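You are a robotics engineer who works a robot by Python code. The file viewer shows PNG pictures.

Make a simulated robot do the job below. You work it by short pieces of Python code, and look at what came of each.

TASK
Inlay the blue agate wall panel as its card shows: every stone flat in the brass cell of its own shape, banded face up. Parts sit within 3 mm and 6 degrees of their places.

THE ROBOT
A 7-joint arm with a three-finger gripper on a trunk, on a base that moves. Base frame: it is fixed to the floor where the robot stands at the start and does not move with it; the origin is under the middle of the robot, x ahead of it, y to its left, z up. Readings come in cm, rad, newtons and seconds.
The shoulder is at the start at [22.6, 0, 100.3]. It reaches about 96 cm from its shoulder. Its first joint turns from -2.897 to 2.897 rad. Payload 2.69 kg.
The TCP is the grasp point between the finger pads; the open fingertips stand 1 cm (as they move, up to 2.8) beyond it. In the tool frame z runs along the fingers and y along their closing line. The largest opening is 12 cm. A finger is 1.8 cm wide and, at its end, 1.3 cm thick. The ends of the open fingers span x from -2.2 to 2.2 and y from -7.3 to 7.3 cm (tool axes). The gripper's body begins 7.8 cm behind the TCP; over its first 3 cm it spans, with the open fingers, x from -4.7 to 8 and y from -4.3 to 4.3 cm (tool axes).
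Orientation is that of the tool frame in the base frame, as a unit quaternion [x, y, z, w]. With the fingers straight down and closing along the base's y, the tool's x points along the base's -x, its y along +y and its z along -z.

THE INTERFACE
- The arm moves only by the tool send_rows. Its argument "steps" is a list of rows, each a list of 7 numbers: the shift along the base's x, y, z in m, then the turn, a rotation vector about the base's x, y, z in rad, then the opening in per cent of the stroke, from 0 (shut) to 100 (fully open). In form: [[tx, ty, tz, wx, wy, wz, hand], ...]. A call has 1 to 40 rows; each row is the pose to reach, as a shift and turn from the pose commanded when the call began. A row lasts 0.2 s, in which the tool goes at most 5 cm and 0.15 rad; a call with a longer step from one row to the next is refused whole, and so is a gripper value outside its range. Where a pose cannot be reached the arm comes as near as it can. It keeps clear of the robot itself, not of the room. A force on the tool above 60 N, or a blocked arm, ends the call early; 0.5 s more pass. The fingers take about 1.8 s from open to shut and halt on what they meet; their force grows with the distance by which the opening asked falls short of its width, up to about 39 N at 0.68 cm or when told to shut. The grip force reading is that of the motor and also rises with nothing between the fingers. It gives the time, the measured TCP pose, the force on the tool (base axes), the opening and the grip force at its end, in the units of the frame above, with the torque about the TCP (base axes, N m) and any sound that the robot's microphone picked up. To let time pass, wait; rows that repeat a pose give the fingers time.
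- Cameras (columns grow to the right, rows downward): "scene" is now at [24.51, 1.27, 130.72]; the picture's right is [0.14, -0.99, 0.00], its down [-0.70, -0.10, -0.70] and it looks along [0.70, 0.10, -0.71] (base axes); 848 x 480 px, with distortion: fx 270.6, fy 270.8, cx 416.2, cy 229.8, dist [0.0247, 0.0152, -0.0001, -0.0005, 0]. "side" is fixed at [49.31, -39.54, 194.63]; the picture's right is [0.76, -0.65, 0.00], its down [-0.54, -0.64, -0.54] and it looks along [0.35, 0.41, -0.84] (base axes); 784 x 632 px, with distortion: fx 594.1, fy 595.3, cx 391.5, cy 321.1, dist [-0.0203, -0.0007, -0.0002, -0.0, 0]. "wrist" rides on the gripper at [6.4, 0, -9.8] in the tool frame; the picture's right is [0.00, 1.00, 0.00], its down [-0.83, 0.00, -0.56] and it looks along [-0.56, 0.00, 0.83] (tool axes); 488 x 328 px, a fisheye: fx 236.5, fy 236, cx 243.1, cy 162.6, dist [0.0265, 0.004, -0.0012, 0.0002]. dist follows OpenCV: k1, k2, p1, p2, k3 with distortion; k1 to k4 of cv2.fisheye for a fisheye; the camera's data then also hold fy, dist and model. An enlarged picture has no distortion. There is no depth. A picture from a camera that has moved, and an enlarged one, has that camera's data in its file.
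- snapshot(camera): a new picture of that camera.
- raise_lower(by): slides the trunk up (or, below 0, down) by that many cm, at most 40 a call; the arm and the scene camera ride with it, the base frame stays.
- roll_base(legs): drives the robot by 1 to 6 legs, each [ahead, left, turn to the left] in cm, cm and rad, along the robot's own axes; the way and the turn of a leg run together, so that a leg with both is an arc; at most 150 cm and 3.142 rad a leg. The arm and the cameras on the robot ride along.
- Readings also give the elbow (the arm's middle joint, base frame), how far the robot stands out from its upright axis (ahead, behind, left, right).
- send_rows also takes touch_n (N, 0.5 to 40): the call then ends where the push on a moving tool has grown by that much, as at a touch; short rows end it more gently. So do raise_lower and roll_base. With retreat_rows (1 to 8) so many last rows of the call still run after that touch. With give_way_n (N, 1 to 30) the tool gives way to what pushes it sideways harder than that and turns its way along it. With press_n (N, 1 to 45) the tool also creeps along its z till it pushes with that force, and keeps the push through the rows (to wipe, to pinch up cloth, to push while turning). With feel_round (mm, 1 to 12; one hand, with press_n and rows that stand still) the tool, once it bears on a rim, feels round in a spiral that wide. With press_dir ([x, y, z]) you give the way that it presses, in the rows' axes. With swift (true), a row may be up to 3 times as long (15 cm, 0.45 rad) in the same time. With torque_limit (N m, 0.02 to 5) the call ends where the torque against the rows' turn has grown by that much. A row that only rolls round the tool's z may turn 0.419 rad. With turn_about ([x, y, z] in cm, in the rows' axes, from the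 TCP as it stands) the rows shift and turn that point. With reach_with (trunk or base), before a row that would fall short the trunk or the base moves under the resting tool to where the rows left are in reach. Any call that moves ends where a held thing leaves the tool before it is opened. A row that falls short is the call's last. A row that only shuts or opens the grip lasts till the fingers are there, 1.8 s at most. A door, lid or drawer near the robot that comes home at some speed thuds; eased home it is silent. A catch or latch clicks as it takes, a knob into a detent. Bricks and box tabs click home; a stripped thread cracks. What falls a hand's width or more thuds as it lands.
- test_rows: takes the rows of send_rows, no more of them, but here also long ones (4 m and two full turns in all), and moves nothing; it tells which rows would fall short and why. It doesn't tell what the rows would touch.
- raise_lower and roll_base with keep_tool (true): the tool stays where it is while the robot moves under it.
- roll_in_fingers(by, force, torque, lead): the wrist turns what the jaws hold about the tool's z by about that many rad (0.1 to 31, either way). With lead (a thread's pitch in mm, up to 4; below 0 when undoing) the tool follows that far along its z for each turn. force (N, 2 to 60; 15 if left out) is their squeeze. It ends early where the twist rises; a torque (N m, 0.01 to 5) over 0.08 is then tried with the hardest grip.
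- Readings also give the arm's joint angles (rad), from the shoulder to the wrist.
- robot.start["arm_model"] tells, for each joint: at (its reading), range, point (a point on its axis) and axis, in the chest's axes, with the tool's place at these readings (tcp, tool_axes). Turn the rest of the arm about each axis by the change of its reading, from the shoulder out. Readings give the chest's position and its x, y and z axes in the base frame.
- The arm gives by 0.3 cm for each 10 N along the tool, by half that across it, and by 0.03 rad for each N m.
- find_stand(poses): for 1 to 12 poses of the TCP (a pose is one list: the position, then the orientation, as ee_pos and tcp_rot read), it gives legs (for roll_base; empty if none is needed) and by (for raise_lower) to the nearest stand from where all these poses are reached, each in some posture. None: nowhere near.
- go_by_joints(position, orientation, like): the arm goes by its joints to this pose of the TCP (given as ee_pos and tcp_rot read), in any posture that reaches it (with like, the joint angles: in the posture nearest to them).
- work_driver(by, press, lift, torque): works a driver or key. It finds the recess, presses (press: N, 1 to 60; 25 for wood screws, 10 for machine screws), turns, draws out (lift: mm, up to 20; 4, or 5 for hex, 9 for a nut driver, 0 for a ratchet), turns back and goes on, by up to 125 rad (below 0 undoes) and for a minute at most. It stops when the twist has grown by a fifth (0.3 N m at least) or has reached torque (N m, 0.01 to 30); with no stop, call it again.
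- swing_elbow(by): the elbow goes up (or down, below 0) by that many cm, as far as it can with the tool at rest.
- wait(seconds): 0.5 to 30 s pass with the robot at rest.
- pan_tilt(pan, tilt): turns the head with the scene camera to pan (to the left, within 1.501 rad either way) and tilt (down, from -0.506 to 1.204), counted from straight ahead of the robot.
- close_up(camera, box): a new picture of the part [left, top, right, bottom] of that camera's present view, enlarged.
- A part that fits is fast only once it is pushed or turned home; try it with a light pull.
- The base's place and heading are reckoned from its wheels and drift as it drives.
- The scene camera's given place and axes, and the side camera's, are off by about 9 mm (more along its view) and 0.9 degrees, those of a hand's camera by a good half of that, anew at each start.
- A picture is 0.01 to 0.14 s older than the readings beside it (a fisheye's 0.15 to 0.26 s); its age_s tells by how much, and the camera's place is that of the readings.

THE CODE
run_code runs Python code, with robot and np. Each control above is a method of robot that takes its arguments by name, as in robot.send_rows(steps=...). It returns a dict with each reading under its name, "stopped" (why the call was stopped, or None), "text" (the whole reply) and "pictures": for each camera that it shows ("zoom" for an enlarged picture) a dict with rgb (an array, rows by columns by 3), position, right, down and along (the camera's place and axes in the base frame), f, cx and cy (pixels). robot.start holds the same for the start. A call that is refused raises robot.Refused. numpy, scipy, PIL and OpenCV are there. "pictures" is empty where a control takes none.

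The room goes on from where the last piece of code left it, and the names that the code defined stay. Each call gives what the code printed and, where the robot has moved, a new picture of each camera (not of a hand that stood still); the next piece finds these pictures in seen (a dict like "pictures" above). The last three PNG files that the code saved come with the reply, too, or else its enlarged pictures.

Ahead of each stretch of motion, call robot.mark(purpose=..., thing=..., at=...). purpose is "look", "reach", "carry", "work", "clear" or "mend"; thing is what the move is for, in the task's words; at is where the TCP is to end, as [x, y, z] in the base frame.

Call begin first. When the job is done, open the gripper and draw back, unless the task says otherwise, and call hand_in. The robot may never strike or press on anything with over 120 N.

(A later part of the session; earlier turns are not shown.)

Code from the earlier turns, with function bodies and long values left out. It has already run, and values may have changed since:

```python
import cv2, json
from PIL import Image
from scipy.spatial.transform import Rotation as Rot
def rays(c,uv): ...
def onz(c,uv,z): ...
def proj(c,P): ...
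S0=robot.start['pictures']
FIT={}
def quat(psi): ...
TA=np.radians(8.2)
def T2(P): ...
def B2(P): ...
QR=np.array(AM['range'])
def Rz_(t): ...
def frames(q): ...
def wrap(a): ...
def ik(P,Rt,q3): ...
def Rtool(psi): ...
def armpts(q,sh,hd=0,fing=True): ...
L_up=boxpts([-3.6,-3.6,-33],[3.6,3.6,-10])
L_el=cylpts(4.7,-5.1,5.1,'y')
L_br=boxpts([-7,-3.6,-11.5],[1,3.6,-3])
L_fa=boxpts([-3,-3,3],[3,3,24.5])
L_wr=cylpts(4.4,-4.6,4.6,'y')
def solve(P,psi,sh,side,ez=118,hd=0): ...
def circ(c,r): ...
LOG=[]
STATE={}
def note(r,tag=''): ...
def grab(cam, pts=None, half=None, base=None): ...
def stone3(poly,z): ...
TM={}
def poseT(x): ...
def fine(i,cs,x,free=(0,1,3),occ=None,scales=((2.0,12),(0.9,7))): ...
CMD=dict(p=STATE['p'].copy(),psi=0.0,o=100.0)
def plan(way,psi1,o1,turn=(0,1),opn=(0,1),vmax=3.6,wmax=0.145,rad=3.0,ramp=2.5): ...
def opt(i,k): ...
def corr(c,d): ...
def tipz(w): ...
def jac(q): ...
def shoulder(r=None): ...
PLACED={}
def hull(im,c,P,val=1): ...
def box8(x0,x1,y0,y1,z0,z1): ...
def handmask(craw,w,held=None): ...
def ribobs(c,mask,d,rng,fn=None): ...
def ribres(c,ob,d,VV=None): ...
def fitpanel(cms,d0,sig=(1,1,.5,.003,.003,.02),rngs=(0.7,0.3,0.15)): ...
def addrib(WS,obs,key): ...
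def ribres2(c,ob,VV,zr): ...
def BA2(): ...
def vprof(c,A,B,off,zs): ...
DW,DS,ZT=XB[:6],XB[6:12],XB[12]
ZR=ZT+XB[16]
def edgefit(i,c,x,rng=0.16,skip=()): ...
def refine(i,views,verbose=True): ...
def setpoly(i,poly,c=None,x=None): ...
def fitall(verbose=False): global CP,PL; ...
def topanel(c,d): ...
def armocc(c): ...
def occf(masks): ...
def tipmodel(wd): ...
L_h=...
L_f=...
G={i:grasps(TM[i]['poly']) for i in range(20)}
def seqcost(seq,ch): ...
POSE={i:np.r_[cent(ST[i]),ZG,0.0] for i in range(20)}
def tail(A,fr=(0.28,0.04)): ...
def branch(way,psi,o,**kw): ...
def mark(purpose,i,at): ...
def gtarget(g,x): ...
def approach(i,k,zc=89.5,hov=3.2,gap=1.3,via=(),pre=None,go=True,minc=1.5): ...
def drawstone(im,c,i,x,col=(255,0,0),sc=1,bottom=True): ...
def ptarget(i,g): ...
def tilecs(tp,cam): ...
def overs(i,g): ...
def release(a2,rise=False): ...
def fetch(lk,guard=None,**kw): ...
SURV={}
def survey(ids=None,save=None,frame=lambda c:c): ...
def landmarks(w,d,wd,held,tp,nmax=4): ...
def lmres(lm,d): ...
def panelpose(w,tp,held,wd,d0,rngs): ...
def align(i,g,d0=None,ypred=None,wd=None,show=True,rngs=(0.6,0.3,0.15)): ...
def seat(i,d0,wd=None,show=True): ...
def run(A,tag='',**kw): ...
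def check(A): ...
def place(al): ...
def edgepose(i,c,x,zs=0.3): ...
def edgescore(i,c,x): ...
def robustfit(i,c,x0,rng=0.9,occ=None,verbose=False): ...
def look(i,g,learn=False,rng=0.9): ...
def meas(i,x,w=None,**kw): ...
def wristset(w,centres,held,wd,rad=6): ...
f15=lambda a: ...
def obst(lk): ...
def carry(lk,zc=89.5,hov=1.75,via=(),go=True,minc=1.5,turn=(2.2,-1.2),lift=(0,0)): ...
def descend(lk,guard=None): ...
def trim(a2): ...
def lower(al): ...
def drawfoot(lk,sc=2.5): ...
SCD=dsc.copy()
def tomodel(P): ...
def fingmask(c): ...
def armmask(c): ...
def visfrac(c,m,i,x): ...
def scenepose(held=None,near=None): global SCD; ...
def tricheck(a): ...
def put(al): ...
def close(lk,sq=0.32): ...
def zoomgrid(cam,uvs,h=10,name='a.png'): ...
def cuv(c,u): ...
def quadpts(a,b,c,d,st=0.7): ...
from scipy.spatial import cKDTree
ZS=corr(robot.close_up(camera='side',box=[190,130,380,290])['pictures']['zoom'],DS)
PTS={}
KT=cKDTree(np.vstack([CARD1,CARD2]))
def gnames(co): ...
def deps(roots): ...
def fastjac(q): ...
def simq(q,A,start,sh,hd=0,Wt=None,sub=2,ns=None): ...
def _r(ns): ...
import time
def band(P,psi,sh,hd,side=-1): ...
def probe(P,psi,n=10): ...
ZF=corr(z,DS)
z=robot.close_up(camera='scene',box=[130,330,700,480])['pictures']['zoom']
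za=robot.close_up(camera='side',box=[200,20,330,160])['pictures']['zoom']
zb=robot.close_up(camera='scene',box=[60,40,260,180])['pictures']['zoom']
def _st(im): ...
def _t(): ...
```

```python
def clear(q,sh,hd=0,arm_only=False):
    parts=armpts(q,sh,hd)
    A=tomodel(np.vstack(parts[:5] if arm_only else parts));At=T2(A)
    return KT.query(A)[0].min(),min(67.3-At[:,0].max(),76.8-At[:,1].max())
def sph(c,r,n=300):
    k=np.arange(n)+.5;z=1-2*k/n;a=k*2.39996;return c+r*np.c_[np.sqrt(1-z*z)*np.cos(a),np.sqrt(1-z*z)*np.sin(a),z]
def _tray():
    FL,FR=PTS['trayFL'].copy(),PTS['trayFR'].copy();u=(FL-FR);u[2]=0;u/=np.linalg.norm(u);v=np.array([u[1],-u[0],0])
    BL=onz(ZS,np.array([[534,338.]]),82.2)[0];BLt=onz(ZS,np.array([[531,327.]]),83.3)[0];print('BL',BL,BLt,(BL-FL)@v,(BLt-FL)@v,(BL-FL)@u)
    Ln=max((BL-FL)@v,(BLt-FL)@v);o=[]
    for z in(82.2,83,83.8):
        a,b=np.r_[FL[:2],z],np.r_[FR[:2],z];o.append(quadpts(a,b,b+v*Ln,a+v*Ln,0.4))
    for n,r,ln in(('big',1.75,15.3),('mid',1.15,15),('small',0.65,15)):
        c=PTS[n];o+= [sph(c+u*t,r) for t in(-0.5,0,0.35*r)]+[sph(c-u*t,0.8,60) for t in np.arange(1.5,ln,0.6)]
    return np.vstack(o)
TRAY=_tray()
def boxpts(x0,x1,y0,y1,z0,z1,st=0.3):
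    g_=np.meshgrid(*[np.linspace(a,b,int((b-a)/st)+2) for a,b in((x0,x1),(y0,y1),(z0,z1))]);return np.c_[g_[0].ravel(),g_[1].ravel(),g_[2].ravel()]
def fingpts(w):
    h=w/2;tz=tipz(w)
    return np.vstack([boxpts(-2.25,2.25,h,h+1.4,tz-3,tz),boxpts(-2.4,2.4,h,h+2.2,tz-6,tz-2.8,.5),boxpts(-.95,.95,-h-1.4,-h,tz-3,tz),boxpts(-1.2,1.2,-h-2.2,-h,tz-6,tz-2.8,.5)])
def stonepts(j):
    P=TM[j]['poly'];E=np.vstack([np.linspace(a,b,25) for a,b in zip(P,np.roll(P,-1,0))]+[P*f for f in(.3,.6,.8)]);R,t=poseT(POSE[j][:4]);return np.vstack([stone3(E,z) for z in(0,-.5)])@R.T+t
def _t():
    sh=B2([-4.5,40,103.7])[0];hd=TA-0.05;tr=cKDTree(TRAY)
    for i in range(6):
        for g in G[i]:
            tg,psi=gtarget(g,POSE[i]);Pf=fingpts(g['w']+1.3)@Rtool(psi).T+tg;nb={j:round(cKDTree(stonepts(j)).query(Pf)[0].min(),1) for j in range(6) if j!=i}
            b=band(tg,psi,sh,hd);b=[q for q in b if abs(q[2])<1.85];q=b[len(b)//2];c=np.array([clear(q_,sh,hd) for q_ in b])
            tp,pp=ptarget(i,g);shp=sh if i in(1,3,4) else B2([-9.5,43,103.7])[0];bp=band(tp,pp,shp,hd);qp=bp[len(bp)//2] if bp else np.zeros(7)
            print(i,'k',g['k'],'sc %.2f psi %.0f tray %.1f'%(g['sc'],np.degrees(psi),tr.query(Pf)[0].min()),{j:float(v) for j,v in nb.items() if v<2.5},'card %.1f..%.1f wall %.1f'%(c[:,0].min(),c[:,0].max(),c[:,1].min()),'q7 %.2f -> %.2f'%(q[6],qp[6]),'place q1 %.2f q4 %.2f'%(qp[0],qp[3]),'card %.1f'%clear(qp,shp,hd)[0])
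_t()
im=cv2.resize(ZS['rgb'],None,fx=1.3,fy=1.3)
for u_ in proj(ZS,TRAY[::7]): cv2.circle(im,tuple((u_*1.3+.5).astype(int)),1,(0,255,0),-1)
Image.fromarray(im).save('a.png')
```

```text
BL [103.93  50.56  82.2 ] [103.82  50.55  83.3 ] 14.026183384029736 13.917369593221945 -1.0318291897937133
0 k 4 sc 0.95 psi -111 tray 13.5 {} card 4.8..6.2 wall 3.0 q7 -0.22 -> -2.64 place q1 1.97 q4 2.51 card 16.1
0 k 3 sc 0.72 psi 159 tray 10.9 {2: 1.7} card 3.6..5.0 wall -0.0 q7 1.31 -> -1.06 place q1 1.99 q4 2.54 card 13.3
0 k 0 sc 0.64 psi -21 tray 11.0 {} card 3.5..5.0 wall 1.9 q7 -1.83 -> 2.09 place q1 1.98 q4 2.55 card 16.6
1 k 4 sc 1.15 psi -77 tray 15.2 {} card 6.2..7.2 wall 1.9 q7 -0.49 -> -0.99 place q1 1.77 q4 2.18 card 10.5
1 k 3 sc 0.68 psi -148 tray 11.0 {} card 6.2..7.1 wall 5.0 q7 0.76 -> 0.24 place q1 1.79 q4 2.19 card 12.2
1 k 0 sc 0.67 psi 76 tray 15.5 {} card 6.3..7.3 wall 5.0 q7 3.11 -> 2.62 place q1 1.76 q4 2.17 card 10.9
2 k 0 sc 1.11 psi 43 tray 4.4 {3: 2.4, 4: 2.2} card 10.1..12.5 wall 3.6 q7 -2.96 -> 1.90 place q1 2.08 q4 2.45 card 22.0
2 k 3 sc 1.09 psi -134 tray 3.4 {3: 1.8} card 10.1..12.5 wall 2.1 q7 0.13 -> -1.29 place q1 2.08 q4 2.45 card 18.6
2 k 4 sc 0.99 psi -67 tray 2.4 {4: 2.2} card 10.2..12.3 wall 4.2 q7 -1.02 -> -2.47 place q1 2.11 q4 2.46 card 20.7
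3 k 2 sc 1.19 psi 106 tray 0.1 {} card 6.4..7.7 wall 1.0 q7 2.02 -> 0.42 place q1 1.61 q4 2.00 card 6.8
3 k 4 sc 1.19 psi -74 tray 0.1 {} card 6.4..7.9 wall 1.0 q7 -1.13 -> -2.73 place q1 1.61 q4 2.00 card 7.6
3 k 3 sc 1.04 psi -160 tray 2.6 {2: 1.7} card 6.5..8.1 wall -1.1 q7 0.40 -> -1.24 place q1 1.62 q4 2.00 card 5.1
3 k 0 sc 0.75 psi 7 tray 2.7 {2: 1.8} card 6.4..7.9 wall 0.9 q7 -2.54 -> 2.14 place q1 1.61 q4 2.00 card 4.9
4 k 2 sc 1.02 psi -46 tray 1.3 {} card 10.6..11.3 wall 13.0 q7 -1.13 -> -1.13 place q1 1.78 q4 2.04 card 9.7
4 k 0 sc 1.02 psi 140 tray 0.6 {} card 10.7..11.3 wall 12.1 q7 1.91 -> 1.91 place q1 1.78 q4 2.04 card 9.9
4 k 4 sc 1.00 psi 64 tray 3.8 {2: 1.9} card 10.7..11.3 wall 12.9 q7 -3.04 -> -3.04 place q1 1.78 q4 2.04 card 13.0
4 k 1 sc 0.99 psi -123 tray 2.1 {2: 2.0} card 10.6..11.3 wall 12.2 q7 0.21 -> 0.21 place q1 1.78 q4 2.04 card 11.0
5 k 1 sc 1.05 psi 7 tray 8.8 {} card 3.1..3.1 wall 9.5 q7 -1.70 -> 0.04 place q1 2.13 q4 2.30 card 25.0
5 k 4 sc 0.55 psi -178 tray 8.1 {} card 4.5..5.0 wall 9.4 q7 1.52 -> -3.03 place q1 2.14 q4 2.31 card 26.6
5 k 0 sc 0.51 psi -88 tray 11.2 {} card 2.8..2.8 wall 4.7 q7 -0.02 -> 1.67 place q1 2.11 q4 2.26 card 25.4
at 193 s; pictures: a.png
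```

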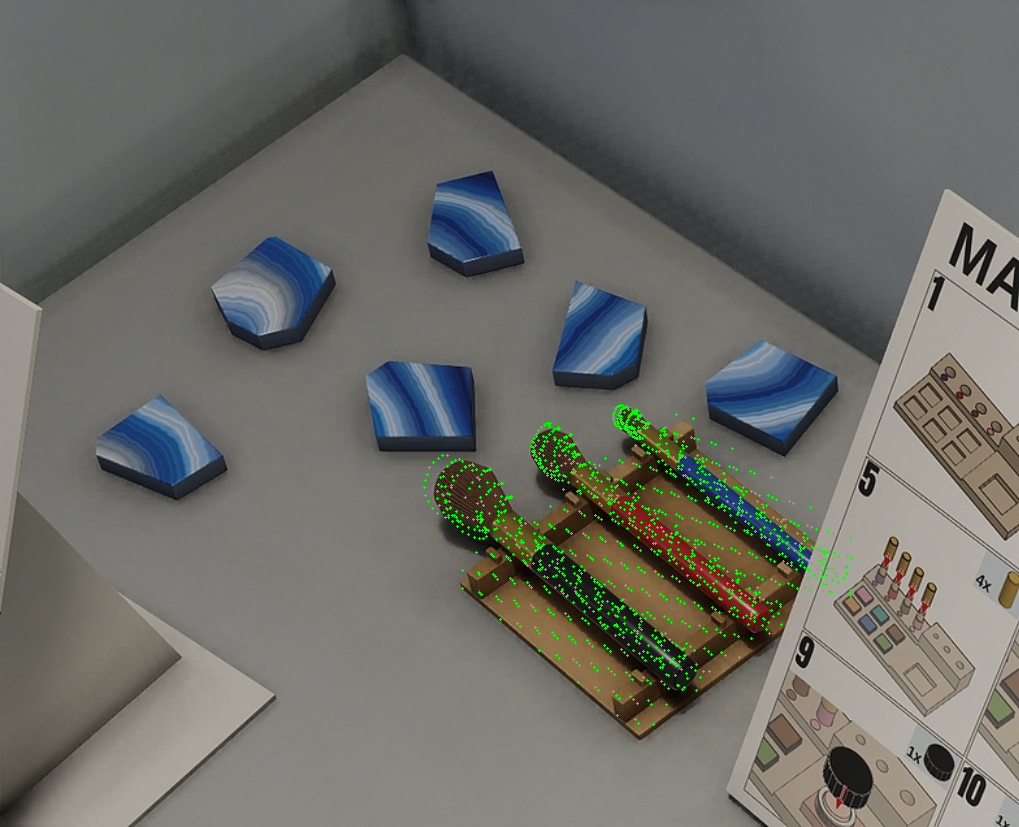

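```python
GK={0:4,1:4,2:3,3:0,4:1,5:1}
def _t():
    for zs in(100.7,103.6):
        for xs,ys,h in((-4.5,40,-3),(-5,38,-8),(-9.5,43,-1),(-8,42,-3)):
            sh=B2([xs,ys,zs])[0];hd=TA+np.radians(h);row=[]
            for i in range(6):
                g=opt(i,GK[i]);tg,psi=gtarget(g,POSE[i]);b=[q for q in band(tg,psi,sh,hd) if abs(q[2])<1.85];c=[clear(q,sh,hd)[0] for q in b]
                tp,pp=ptarget(i,g);so=solve(tp+[0,0,.3],pp,sh,-1,ez=108,hd=hd)
                row.append(('%d: c %.1f..%.1f'%(i,min(c),max(c)) if b else '%d: none'%i)+(' p%.2f/%.2f'%(so[3],so[0]) if so is not None else ' pnone'))
            print(zs,xs,ys,h,' | '.join(row))
_t()
def seg_dev(P):
    a,b=P[0],P[-1];u=b-a;t=np.clip((P-a)@u/max(u@u,1e-9),0,1);return np.linalg.norm(P-a-t[:,None]*u,axis=1).max()
def _t():
    for zs in(100.7,103.6):
      sh,hd=shoulder();sh=np.r_[sh[:2],zs];dz=zs-100.69
      for xt,yt,zt in((38,38,92),(39,38.5,92),(39.5,39,92),(40,39.3,92),(40,39,90)):
        P1=B2([xt,yt,zt])[0];old=CMD['p'].copy();CMD['p']=old+[0,0,dz]
        A=plan([[*CMD['p'][:2],max(90.5,CMD['p'][2]+.5)],P1],CMD['psi']+1.2,CMD['o'],turn=(1.5,1),rad=2,ramp=1.5);Q=simq(STATE['r']['joint angles'],A,np.r_[CMD['p'],CMD['psi']],sh,hd,sub=4);CMD['p']=old
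        qa=Q[-1];qb=ik(Rz_(-hd)@(P1-sh),Rtool(np.radians(-123)-hd),-1.65)
        if qb is None: print('none');continue
        qb=qb[0];Qi=qa+(qb-qa)*np.linspace(0,1,21)[:,None];P=np.array([Rz_(hd)@frames(q)[-1]+sh for q in Qi])
        print(zs,xt,yt,zt,len(A),qa,qb,'dev %.1f zmin %.1f'%(seg_dev(P),P[:,2].min()),np.array([clear(q,sh,hd) for q in Qi]).min(0),np.array([clear(q,sh,hd) for q in Q]).min(0))
_t()
```

```text
100.7 -4.5 40 -3 0: c 4.0..6.0 p2.64/2.08 | 1: c 5.6..7.0 p2.16/1.76 | 2: c 9.9..11.9 p2.58/2.25 | 3: c 6.3..7.9 p1.98/1.61 | 4: c 10.7..11.3 p2.02/1.78 | 5: c 3.1..3.1 p2.44/2.27
100.7 -5 38 -8 0: c 3.4..5.4 p2.67/1.97 | 1: c 5.4..6.9 p2.19/1.64 | 2: c 9.8..12.0 p2.62/2.16 | 3: c 6.2..7.7 p2.01/1.49 | 4: c 10.9..11.4 p2.06/1.68 | 5: c 3.1..3.1 p2.48/2.17
100.7 -9.5 43 -1 0: c 0.2..0.4 p2.49/2.01 | 1: c 1.3..3.0 p1.97/1.68 | 2: c 6.3..7.1 p2.43/2.11 | 3: c 6.9..7.8 p1.77/1.52 | 4: c 7.5..8.3 p1.82/1.68 | 5: c 1.4..2.1 p2.28/2.14
100.7 -8 42 -3 0: c 0.2..0.8 p2.54/1.98 | 1: c 2.7..4.3 p2.03/1.68 | 2: c 8.1..9.4 p2.48/2.13 | 3: c 8.6..9.5 p1.84/1.52 | 4: c 8.4..9.3 p1.89/1.68 | 5: c 2.1..2.9 p2.33/2.16
103.6 -4.5 40 -3 0: c 4.8..6.2 p2.67/2.07 | 1: c 6.2..7.2 p2.18/1.76 | 2: c 10.1..12.5 p2.61/2.25 | 3: c 6.3..7.9 p2.00/1.61 | 4: c 10.6..11.3 p2.04/1.77 | 5: c 3.1..3.1 p2.46/2.28
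103.6 -5 38 -8 0: c 4.3..5.8 p2.70/1.94 | 1: c 5.9..7.0 p2.21/1.64 | 2: c 10.0..12.3 p2.64/2.08 | 3: c 6.2..7.7 p2.03/1.48 | 4: c 10.8..11.4 p2.08/1.66 | 5: c 3.1..3.1 p2.50/2.17
103.6 -9.5 43 -1 0: c 0.1..0.4 p2.51/1.97 | 1: c 1.9..3.0 p1.98/1.68 | 2: c 6.9..7.5 p2.45/2.12 | 3: c 7.2..8.4 p1.79/1.52 | 4: c 7.4..8.4 p1.84/1.68 | 5: c 1.4..2.3 p2.30/2.15
103.6 -8 42 -3 0: c 0.4..1.3 p2.56/1.99 | 1: c 3.3..4.3 p2.05/1.67 | 2: c 8.9..9.6 p2.50/2.10 | 3: c 8.6..9.4 p1.86/1.52 | 4: c 8.7..9.3 p1.90/1.69 | 5: c 2.5..3.1 p2.35/2.15
100.7 38 38 92 11 [-1.16  1.79  1.57  0.67  1.44  1.75  2.19] [-0.47  1.82 -1.65  0.67 -1.35  1.72  0.15] dev 65.5 zmin 92.0 [ 0.12 15.79] [ 7.34 23.67]
100.7 39 38.5 92 11 [-1.08  1.79  1.58  0.52  1.45  1.76  2.26] [-0.55  1.81 -1.65  0.52 -1.38  1.74  0.08] dev 61.9 zmin 92.0 [ 0.03 14.25] [ 7.04 22.47]
100.7 39.5 39 92 11 [-1.    1.79  1.6   0.36  1.46  1.76  2.34] [-0.63  1.8  -1.65  0.36 -1.42  1.75 -0.  ] dev 57.6 zmin 92.0 [ 0.07 13.19] [ 6.94 21.79]
none
100.7 40 39 90 11 [-0.99  1.75  1.58  0.36  1.5   1.74  2.34] [-0.63  1.77 -1.65  0.36 -1.43  1.73 -0.01] dev 57.9 zmin 90.0 [ 0.08 12.4 ] [ 6.02 21.31]
103.6 38 38 92 11 [-1.18  1.74  1.53  0.73  1.49  1.72  2.16] [-0.45  1.78 -1.65  0.73 -1.37  1.68  0.18] dev 67.1 zmin 92.0 [ 0.17 15.46] [ 7.42 23.78]
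103.6 39 38.5 92 11 [-1.12  1.74  1.54  0.6   1.5   1.73  2.22] [-0.51  1.77 -1.65  0.6  -1.39  1.69  0.12] dev 64.2 zmin 92.0 [ 0.06 14.02] [ 7.13 22.6 ]
103.6 39.5 39 92 11 [-1.06  1.74  1.55  0.49  1.51  1.73  2.28] [-0.56  1.76 -1.65  0.49 -1.41  1.7   0.06] dev 61.5 zmin 92.0 [ 0.07 13.1 ] [ 7.01 21.95]
103.6 40 39.3 92 11 [-0.99  1.74  1.56  0.35  1.53  1.73  2.35] [-0.63  1.75 -1.65  0.35 -1.43  1.72 -0.01] dev 57.6 zmin 92.0 [ 0.08 12.11] [ 6.85 21.3 ]
103.6 40 39 90 11 [-1.05  1.71  1.55  0.48  1.53  1.7   2.28] [-0.57  1.73 -1.65  0.47 -1.43  1.68  0.05] dev 61.5 zmin 90.0 [ 0.06 12.19] [ 6.09 21.43]
at 193 s; pictures: none, as the robot has not moved
```

```python
from scipy.optimize import minimize
SUBS=[p[::max(1,len(p)//60)] for p in(L_up,L_el,L_br,L_fa,L_wr,L_h,L_f)]
def armlite(q,sh,hd):
    R3,E,R4,R5,Wp,Rt,P=frames(q);Rh=Rz_(hd)
    return np.vstack([SUBS[0]@R3.T,SUBS[1]@R3.T+E,SUBS[2]@R4.T+E,SUBS[3]@R5.T+Wp,SUBS[4]@R5.T+Wp,SUBS[5]@Rt.T+P,SUBS[6]@Rt.T+P])@Rh.T+sh,Rh@E+sh,Rh@Wp+sh,Rh@P+sh
def segeval(qa,qb,sh,hd,n=9):
    o=[armlite(qa+(qb-qa)*t,sh,hd) for t in np.linspace(0,1,n)];P=np.array([a[3] for a in o]);E=np.array([a[1] for a in o]);W=np.array([a[2] for a in o])
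    A=np.vstack([a[0] for a in o[1:-1]]);At=T2(A)
    tab=np.maximum(-At[:,0],At[:,2]-np.where(At[:,1]<-33,91,84)).min()
    return dict(len=np.linalg.norm(np.diff(P,axis=0),axis=1).sum(),elen=np.linalg.norm(np.diff(E,axis=0),axis=1).sum(),dev=seg_dev(P),sink=min(P[0,2],P[-1,2])-P[:,2].min(),tab=tab,card=KT.query(A,distance_upper_bound=20)[0].min().clip(0,20),wall=67-At[:,0].max(),near=min(np.linalg.norm((W-sh)[:,:2],axis=1).min(),np.linalg.norm((P-sh)[:,:2],axis=1).min()),zmax=P[:,2].max())
def flipcost(x,qa,sh,hd,verbose=False):
    qm=x[:7];Pb=sh*[1,1,0]+Rz_(hd)@[x[7],x[8],0]+[0,0,x[9]];so=ik(Rz_(-hd)@(Pb-sh),Rtool(x[10]-hd),-1.4)
    if so is None: return 1e4
    qb=so[0];c=0
    for a,b in((qa,qm),(qm,qb)):
        e=segeval(a,b,sh,hd);c+=e['len']+0.3*e['elen']+4*np.abs(b-a).max()+1.5*np.abs(b-a).sum()
        c+=3*(max(0,e['dev']-14)**2+max(0,e['sink']-0.5)**2+max(0,6-e['tab'])**2+max(0,9-e['card'])**2+max(0,12-e['wall'])**2+max(0,27-e['near'])**2)
        if verbose: print({k:round(float(v),1) for k,v in e.items()})
    c+=300*(np.maximum(0,0.3-np.minimum(qm-QR[:,0],QR[:,1]-qm))**2).sum()+2000*(max(0,qb[1]-1.9)**2+max(0,qb[5]-1.76)**2)+8*abs(wrap(x[10]-np.radians(-123)))+0.7*np.linalg.norm(x[7:10]-[38,-3,93])
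    if verbose: print('qm',qm,'TCP',T2(Rz_(hd)@frames(qm)[-1]+sh),'dir',frames(qm)[5][:,2],'elbow',T2(Rz_(hd)@frames(qm)[1]+sh),'\nqb',qb,x[7:])
    return c
def _t():
    sh,hd=shoulder();sh=sh+[0,0,2.9];qa=np.array(STATE['r']['joint angles']);out=[];t0=time.time()
    for m0 in([-0.4,1.2,0,1.4,0,0,1.3],[-0.4,1.5,0,1.6,0,0.0,1.3],[-0.9,1.0,0.,1.2,0.8,0,1.5]):
        r=minimize(flipcost,np.r_[m0,38,-3,93,np.radians(-123)],args=(qa,sh,hd),method='SLSQP',options=dict(maxiter=40,eps=1e-3));print(r.fun,time.time()-t0);flipcost(r.x,qa,sh,hd,True);out.append(r)
        if time.time()-t0>60: break
    return out
FL_=_t()
```

```text
10000.0 3.1493940353393555
196.62414831666095 40.77328443527222
{'len': 53.5, 'elen': 35.1, 'dev': 14.2, 'sink': 0.0, 'tab': 5.8, 'card': 11.7, 'wall': 20.2, 'near': 43.7, 'zmax': 127.5}
{'len': 70.6, 'elen': 54.8, 'dev': 14.2, 'sink': 0.0, 'tab': 6.2, 'card': 10.4, 'wall': 17.5, 'near': 40.4, 'zmax': 131.1}
qm [-0.71  1.23  0.22  0.9   0.01  1.83  1.56] TCP [[ 31.09  14.86 126.13]] dir [-0.49 -0.55  0.68] elbow [[14.14 13.45 94.75]] 
qb [ 0.91  1.56 -1.4   2.14 -1.48  1.72  0.24] [39.91  6.02 85.98 -2.15]
10000.0 44.51713728904724
at 193 s; pictures: none, as the robot has not moved
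```

```python
def flipcost(x,sh,hd,verbose=False):
    qm=x[:7];Pa=np.r_[x[7:9],95];Pb=sh*[1,1,0]+Rz_(hd)@[36.5,1,0]+[0,0,94]
    sa=ik(Rz_(-hd)@(Pa-sh),Rtool(CMD['psi']+0.5-hd),1.25);so=ik(Rz_(-hd)@(Pb-sh),Rtool(x[9]-hd),-1.2)
    if so is None or sa is None: return 1e4
    qa,qb=sa[0],so[0];c=np.linalg.norm(Pa-CMD['p'])
    for a,b in((qa,qm),(qm,qb)):
        e=segeval(a,b,sh,hd,7);c+=e['len']+0.3*e['elen']+4*np.abs(b-a).max()+1.5*np.abs(b-a).sum()
        c+=3*(max(0,e['dev']-14)**2+max(0,e['sink']-0.5)**2+max(0,8-e['tab'])**2+max(0,10-e['card'])**2+max(0,12-e['wall'])**2+max(0,27-e['near'])**2)
        if verbose: print({k:round(float(v),1) for k,v in e.items()})
    c+=300*(np.maximum(0,0.3-np.minimum(qm-QR[:,0],QR[:,1]-qm))**2).sum()+4*abs(wrap(x[9]-np.radians(-20)))
    if verbose: print('qa',qa,Pa,'qm',qm,'TCP',T2(Rz_(hd)@frames(qm)[-1]+sh),'dir',frames(qm)[5][:,2],'elbow',T2(Rz_(hd)@frames(qm)[1]+sh),'\nqb',qb,x[7:])
    return c
def _t():
    sh,hd=shoulder();out=[];t0=time.time()
    for m0 in([-0.3,1.3,0,1.5,0,0,0.8],[-0.3,1.3,0,1.6,0,1.7,0.8],[0,1.3,0,1.9,0.8,-0.5,0.8]):
        r=minimize(flipcost,np.r_[m0,74,15,np.radians(-40)],args=(sh,hd),method='SLSQP',bounds=[(-1.5,1.5),(.3,1.9),(-1,1),(.4,2.3),(-2.5,2.5),(-1.75,1.75),(-2,2.5),(66,85),(-5,25),(-2.5,0.5)],options=dict(maxiter=30,eps=1e-3));print(r.fun,time.time()-t0);flipcost(r.x,sh,hd,True);out.append(r)
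        if time.time()-t0>70: break
    return out
FL_=_t()
```

```text
202.33821212127506 9.837735414505005
{'len': 77.9, 'elen': 64.8, 'dev': 14.1, 'sink': 0.0, 'tab': 10.1, 'card': 16.9, 'wall': 27.3, 'near': 29.0, 'zmax': 137.9}
{'len': 52.1, 'elen': 25.2, 'dev': 14.1, 'sink': 0.0, 'tab': 7.4, 'card': 19.4, 'wall': 25.5, 'near': 31.4, 'zmax': 133.9}
qa [-1.51  1.75  1.25  1.81  1.31  1.83  2.05] [79.14 18.72 95.  ] qm [ 0.44  1.44 -0.63  1.31  0.44  1.75  0.1 ] TCP [[ 19.05  -9.94 133.89]] dir [-0.91  0.09  0.41] elbow [[ 15.5  -22.91  98.78]] 
qb [ 1.1   1.8  -1.2   2.16 -1.17  1.74 -1.5 ] [79.14 18.72 -0.51]
194.27257070994932 23.660672903060913
{'len': 72.3, 'elen': 60.3, 'dev': 14.0, 'sink': 0.0, 'tab': 7.9, 'card': 17.9, 'wall': 24.3, 'near': 31.1, 'zmax': 135.1}
{'len': 50.5, 'elen': 33.0, 'dev': 13.7, 'sink': 0.0, 'tab': 7.8, 'card': 19.0, 'wall': 23.7, 'near': 34.9, 'zmax': 131.4}
qa [-1.55  1.78  1.25  1.88  1.27  1.8   2.01] [77.45 17.35 95.  ] qm [ 0.21  1.33 -0.29  1.21 -0.    1.75  0.25] TCP [[ 22.88  -7.04 131.44]] dir [-0.88  0.24  0.4 ] elbow [[ 18.12 -16.35  95.55]] 
qb [ 1.1   1.8  -1.2   2.16 -1.17  1.74 -0.93] [77.45 17.35 -1.08]
202.44517564706342 33.87084126472473
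{'len': 81.5, 'elen': 67.8, 'dev': 14.3, 'sink': 0.0, 'tab': 10.8, 'card': 19.1, 'wall': 28.2, 'near': 27.1, 'zmax': 138.7}
{'len': 49.8, 'elen': 24.2, 'dev': 12.8, 'sink': 0.0, 'tab': 7.9, 'card': 18.7, 'wall': 25.0, 'near': 32.5, 'zmax': 133.4}
qa [-1.58  1.78  1.25  1.9   1.26  1.8   2.03] [76.62 17.94 95.  ] qm [ 0.46  1.47 -0.71  1.31  0.42  1.75 -0.03] TCP [[ 19.76  -7.4  133.42]] dir [-0.9   0.16  0.4 ] elbow [[ 15.22 -23.46  99.76]] 
qb [ 1.1   1.8  -1.2   2.16 -1.17  1.74 -1.63] [76.62 17.94 -0.37]
at 193 s; pictures: none, as the robot has not moved
```

```python
QM=np.array([0.21,1.33,-0.29,1.21,0.0,1.75,0.6])
sh,hd=shoulder();PB=np.r_[sh[:2]+[36.5,1],94];PSB=np.radians(-100);QB=ik(Rz_(-hd)@(PB-sh),Rtool(PSB-hd),-1.2)[0]
A=plan([[*CMD['p'][:2],90.5],[77.4,17.3,95]],CMD['psi']+0.4,(opt(4,1)['w']+1.3)/12*100,turn=(1.5,1),opn=(1.5,1),rad=1.5,ramp=1.0)
cl=check(A);qa=simq(STATE['r']['joint angles'],A,np.r_[CMD['p'],CMD['psi']],sh,hd)[-1]
print(len(A),QB);print(segeval(qa,QM,sh,hd,21));print(segeval(QM,QB,sh,hd,21))
assert cl[0]>5
mark('reach',4,gtarget(opt(4,1),POSE[4])[0]);r=run(A,'lift')
print(segeval(np.array(STATE['r']['joint angles']),QM,*shoulder(),21))
```

```text
pred q [-1.57  1.85  1.3   1.89  1.21  1.73  2.13] elbow [ 43.32  27.28 111.6 ] min card 16.1 wall 36.6 limits [1.18 0.31 1.25 0.59 1.52 0.26 0.42] | every row is in reach
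5 [ 1.11  1.8  -1.2   2.16 -1.17  1.74 -0.26]
{'len': np.float64(76.46662193249549), 'elen': np.float64(61.35933279694339), 'dev': np.float64(14.847900591788003), 'sink': np.float64(0.0), 'tab': np.float64(6.861272655281141), 'card': np.float64(15.555534597566425), 'wall': np.float64(20.341791423491173), 'near': np.float64(29.90991059085013), 'zmax': np.float64(135.67913054072955)}
{'len': np.float64(50.808923196681235), 'elen': np.float64(33.287794808055985), 'dev': np.float64(13.616388182905611), 'sink': np.float64(0.0), 'tab': np.float64(6.213779619973792), 'card': np.float64(14.025980241946835), 'wall': np.float64(20.064493286905346), 'near': np.float64(34.77315078711105), 'zmax': np.float64(131.2418626948032)}
lift (5 rows) t 194.6 p [77.57, 17.39, 95.02] psi 36.11 tilt [-0.29  0.15] w 6.38 gf 0.0 F [0.2, -1.2, -0.2] stop None
   q [-1.566, 1.845, 1.299, 1.883, 1.223, 1.74, 2.126] elbow [43.88, 27.44, 111.48] chest [30.09, -7.0, 100.78]
{'len': np.float64(76.40740136179635), 'elen': np.float64(61.0893541452792), 'dev': np.float64(14.912440825185309), 'sink': np.float64(0.0), 'tab': np.float64(6.938717843181877), 'card': np.float64(15.58214805262148), 'wall': np.float64(20.30231316529335), 'near': np.float64(30.010715005123064), 'zmax': np.float64(135.68216091451384)}
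at 195 s; pictures: scene, wrist, side
```

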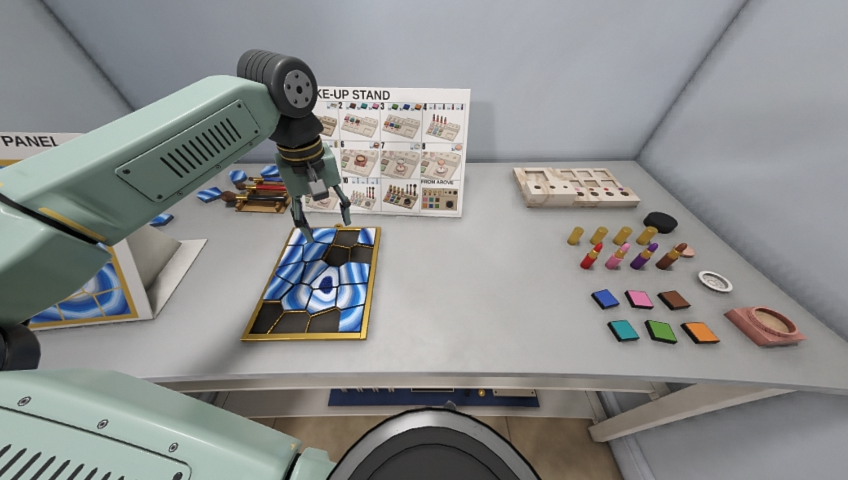

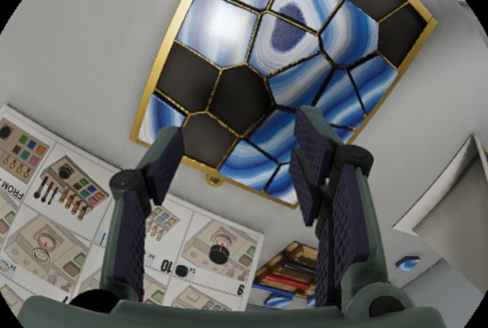

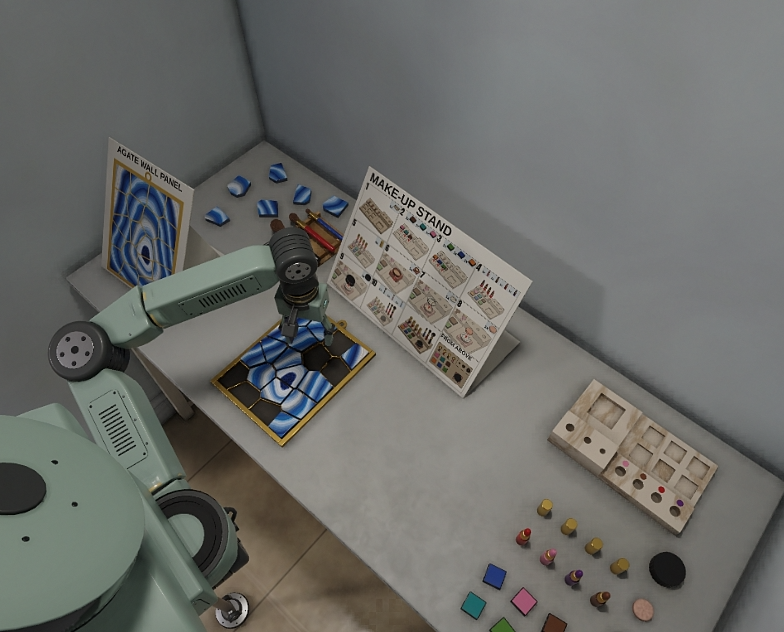

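```python
survey()
sh,hd=shoulder();fr=frames(QM);PM=Rz_(hd)@fr[-1]+sh;qM=Rot.from_matrix(Rz_(hd)@fr[5]).as_quat()
mark('reach',4,PM)
try:
    r=note(robot.go_by_joints(position=[float(v) for v in PM],orientation=[float(v) for v in qM],like=[float(v) for v in QM]),'flip1');print(r['text'][:200])
    print(segeval(np.array(STATE['r']['joint angles']),QB,*shoulder(),21))
except robot.Refused as e: print('refused',e)
```

```text
survey 19:(-0.05 -0.06 +0.5 s0.99) 10:(+0.06 +0.06 -0.3 s0.99) 8:(-0.02 +0.11 +0.1 s1.00) 13:(-0.03 -0.02 +0.0 s0.98) 16:(+0.00 -0.01 -0.4 s0.99) 18:(-0.04 +0.06 +0.1 s0.97) 15:(+0.01 -0.02 +0.4 s0.99) 17:(+0.10 -0.03 +0.4 s0.99) 12:(-0.09 +0.06 +0.1 s0.98) 14:(-0.00 -0.05 -0.3 s0.99)
flip1 t 199.6 p [78.88, -3.56, 131.41] psi 12.06 tilt [-50.59  13.75] w 6.38 gf 0.1 F [0.7, -0.5, -0.5] stop None
   q [0.651, 1.792, -1.286, 1.204, 0.803, 2.004, -0.012] elbow [69.67, -25.46, 109.35] chest [30.03, -7.09, 100.46]
clock: 199.6
ee_pos: [78.88, -3.56, 131.41]
tcp_rot: [-0.302, -0.455, 0.264, 0.795]
force: [0.7, -0.5, -0.5]
wrist_torque: [0.03, -0.02, -0.02]
grip_width: 6.38
grasp_force: 0.1
joint angles: [0.651, 
{'len': np.float64(44.38465608217486), 'elen': np.float64(16.02400641529274), 'dev': np.float64(9.769280025814464), 'sink': np.float64(0.0), 'tab': np.float64(7.506941606970074), 'card': np.float64(11.807375246148297), 'wall': np.float64(20.542893006321286), 'near': np.float64(32.46021895169169), 'zmax': np.float64(131.25598880264897)}
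at 200 s; pictures: scene, wrist, side, 938_zoom.png, 939_zoom.png, 940_zoom.png
```

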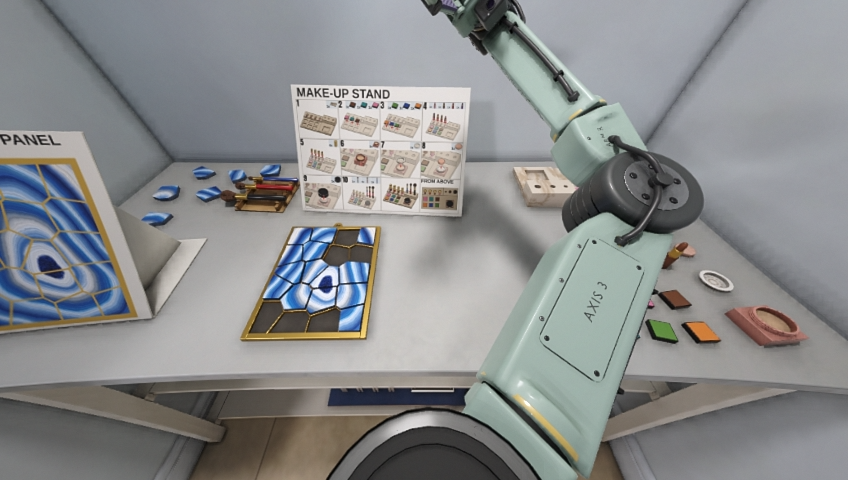

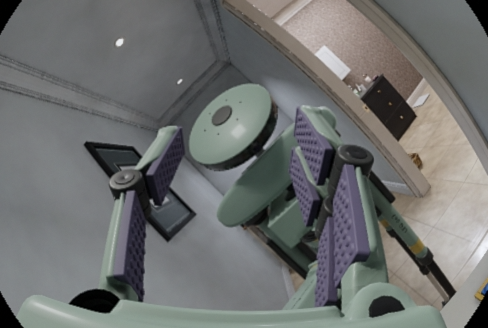

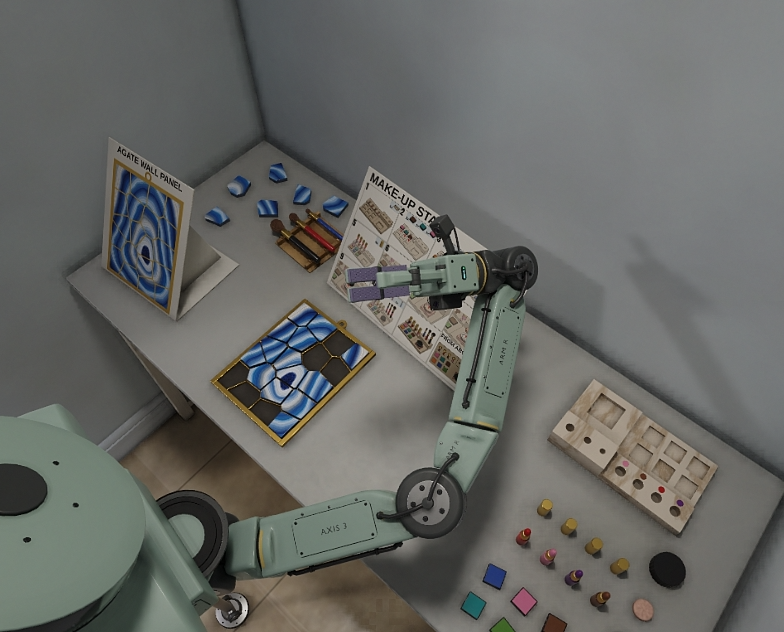

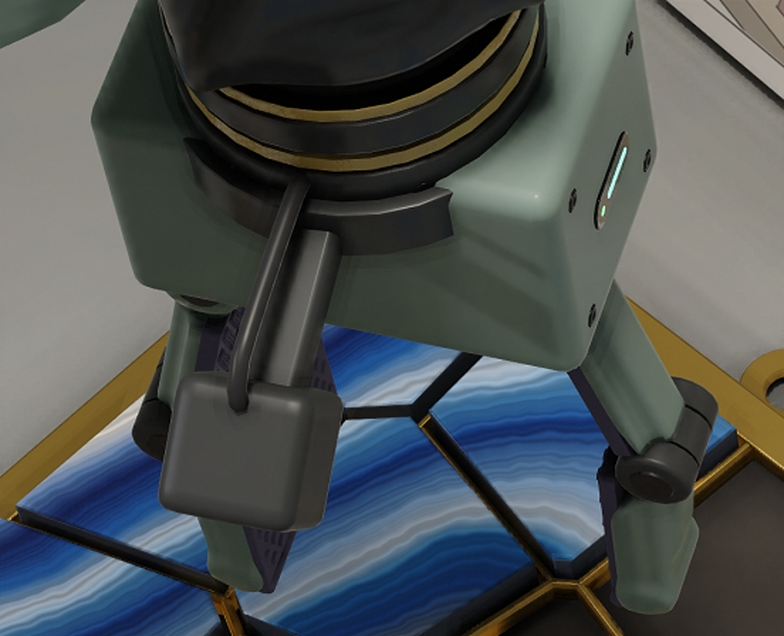

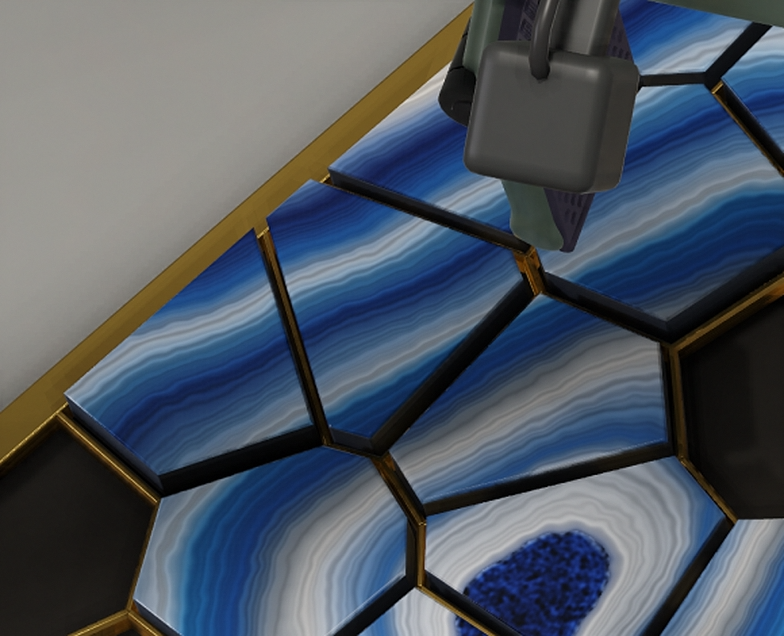

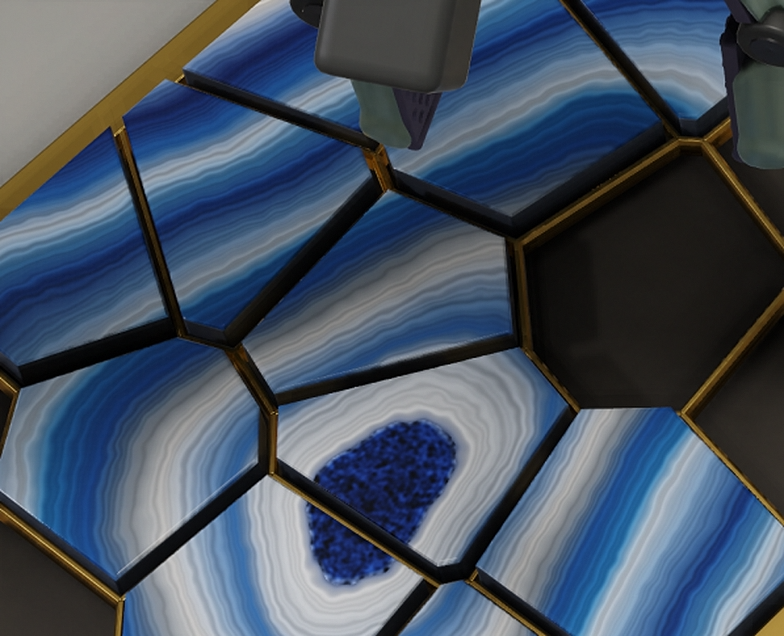

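```python
def survey_all():
    base=corr(S0['side'],DS);out=[]
    for i in PLACED:
        x0=PLACED[i];c=corr(grab('side',stone3(x0[:2]+circ(0,7),ZR),base=base),DS);x,s=fine(i,c,x0);out.append('%d:(%+.2f %+.2f %+.1f s%.2f)'%(i,*(x[:2]-FIT[i][:2]),np.degrees(wrap(x[3]-FIT[i][2])),s))
        if s>0.9: PLACED[i]=x;SURV[i]=x
    print('   survey',' '.join(out))
survey_all()
sh,hd=shoulder();qn=np.array(STATE['r']['joint angles'])
for q3 in(-0.8,-1.2,-1.6,-1.9):
    e=segeval(qn,ik(Rz_(-hd)@(PB-sh),Rtool(PSB-hd),q3)[0],sh,hd,15);print(q3,{k:round(float(v),1) for k,v in e.items()})
mark('reach',4,PB)
try:
    r=note(robot.go_by_joints(position=[float(v) for v in PB],orientation=[float(v) for v in quat(PSB)],like=[float(v) for v in QB]),'flip2')
    CMD.update(p=PB.copy(),psi=PSB);print('offset',STATE['p']-PB);LOG[-1]['cmd']=dict(CMD)
except robot.Refused as e: print('refused',e)
Image.fromarray(np.zeros((4,4,3),np.uint8)).save('a.png')
```

```text
survey 19:(-0.05 -0.06 +0.5 s0.98) 10:(+0.06 +0.06 -0.3 s0.99) 8:(-0.02 +0.11 +0.1 s1.00) 13:(-0.03 -0.02 +0.0 s0.98) 9:(+0.08 +0.06 +0.3 s0.99) 6:(-0.06 -0.04 -0.1 s0.99) 16:(-0.00 -0.01 -0.4 s0.98) 18:(-0.04 +0.06 +0.1 s0.97) 15:(+0.01 -0.02 +0.4 s0.99) 17:(+0.10 -0.03 +0.4 s0.98) 11:(+0.04 -0.00 -0.9 s0.97) 7:(+0.03 +0.02 +0.5 s0.99) 12:(-0.08 +0.05 +0.2 s0.96) 14:(-0.01 -0.04 -0.3 s0.99)
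-0.8 {'len': 42.7, 'elen': 19.1, 'dev': 8.1, 'sink': 0.0, 'tab': -2.2, 'card': 11.2, 'wall': 20.5, 'near': 30.7, 'zmax': 131.3}
-1.2 {'len': 44.2, 'elen': 16.1, 'dev': 9.8, 'sink': 0.0, 'tab': 8.0, 'card': 12.1, 'wall': 20.9, 'near': 32.5, 'zmax': 131.3}
-1.6 {'len': 53.9, 'elen': 35.8, 'dev': 15.8, 'sink': 0.0, 'tab': 9.0, 'card': 14.0, 'wall': 21.7, 'near': 36.4, 'zmax': 131.3}
-1.9 {'len': 60.2, 'elen': 41.4, 'dev': 19.3, 'sink': 0.0, 'tab': 8.5, 'card': 14.1, 'wall': 21.6, 'near': 36.6, 'zmax': 131.4}
flip2 t 202.8 p [76.67, -6.14, 94.12] psi -100.07 tilt [0. 0.] w 6.38 gf 0.0 F [0.3, 0.1, 0.2] stop None
   q [1.108, 1.812, -1.204, 2.155, -1.164, 1.731, -0.269] elbow [58.44, -36.42, 110.16] chest [30.04, -7.08, 100.49]
offset [ 0.1  -0.09  0.12]
at 203 s; pictures: scene, wrist, side
```

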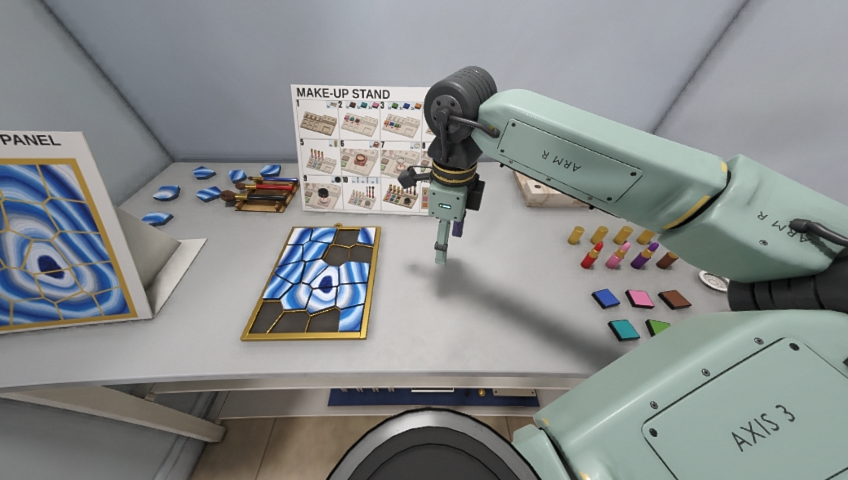

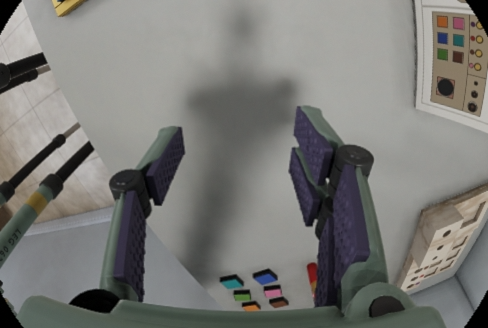

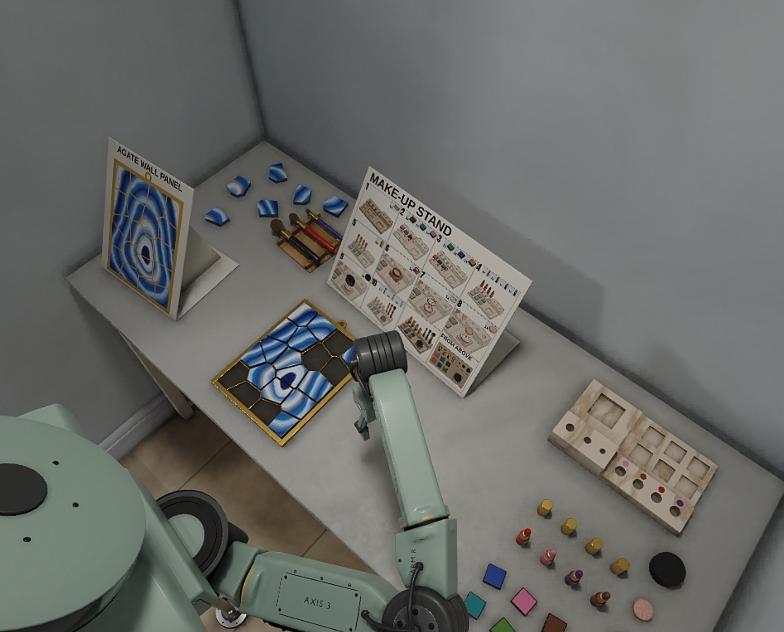

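```python
def _t():
    sh,hd=shoulder()
    for nm,(xc,yc,h),ids in(('B1',(-27.5,42,-10),(5,)),('B1b',(-27.5,41.5,-8),(5,)),('B1c',(-27.5,41,-12),(5,)),('B3',(-33,42,0),(0,2,5)),('B3b',(-34,41.5,0),(0,2,5))):
        h=np.radians(h);s2=B2([xc+22.7*np.cos(h),yc+22.7*np.sin(h),sh[2]])[0];h2=TA+h
        for i in ids:
            tp,pp=ptarget(i,opt(i,GK[i]));rel=Rz_(-h2)@(tp+[0,0,.3]-s2);P=sh+Rz_(hd)@rel;ps=pp-h2+hd
            qs=solve(P,ps,sh,-1,ez=108,hd=hd);ps=CMD['psi']+wrap(ps-CMD['psi'])
            print(nm,i,rel,qs,probe(P,CMD['psi'])[:150])
_t()
sd=corr(robot.snapshot(camera='side')['pictures']['side'],DS);sh,hd=shoulder()
def overlay(c,name,box=None,sc=2):
    sh,hd=shoulder();im=cv2.resize(c['rgb'],None,fx=sc,fy=sc)
    for p in armpts(np.array(STATE['r']['joint angles']),sh,hd):
        p=tomodel(p);p=p[(p-c['position'])@c['along']>1]
        for u in proj(c,p): cv2.circle(im,tuple(((u+.5)*sc).astype(int)),1,(255,0,0),-1)
    if box: im=im[box[1]*sc:box[3]*sc,box[0]*sc:box[2]*sc]
    Image.fromarray(im).save(name)
overlay(sd,'a.png',[150,280,600,632]);overlay(topanel(robot.snapshot(camera='scene')['pictures']['scene'],SCD),'b.png',[350,30,848,480])
```

```text
B1 5 [ 18.84 -21.68 -14.15] [ 2.14  1.76 -1.3   2.48 -1.24  1.58  0.11] every row is in reach
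B1b 5 [ 17.99 -22.63 -14.15] [ 2.17  1.76 -1.3   2.47 -1.24  1.59  0.1 ] every row is in reach
B1c 5 [ 19.37 -19.24 -14.15] [ 2.11  1.83 -1.3   2.52 -1.2   1.51  0.14] every row is in reach
B3 0 [ 21.82 -18.13 -14.09] [ 1.99  1.79 -1.3   2.48 -1.23  1.56 -2.62] every row is in reach
B3 2 [ 19.98 -22.68 -14.07] [ 2.09  1.72 -1.3   2.43 -1.27  1.63 -1.25] every row is in reach
B3 5 [ 19.95 -28.57 -14.15] [ 2.13  1.72 -1.35  2.29 -1.31  1.63  0.1 ] every row is in reach
B3b 0 [ 22.82 -17.63 -14.09] [ 1.94  1.77 -1.3   2.47 -1.24  1.58 -2.58] every row is in reach
B3b 2 [ 20.98 -22.18 -14.07] [ 2.05  1.71 -1.3   2.42 -1.28  1.64 -1.22] every row is in reach
B3b 5 [ 20.95 -28.07 -14.15] [ 2.1   1.72 -1.35  2.29 -1.31  1.64  0.13] every row is in reach
at 203 s; pictures: scene, wrist, side, a.png, b.png
```

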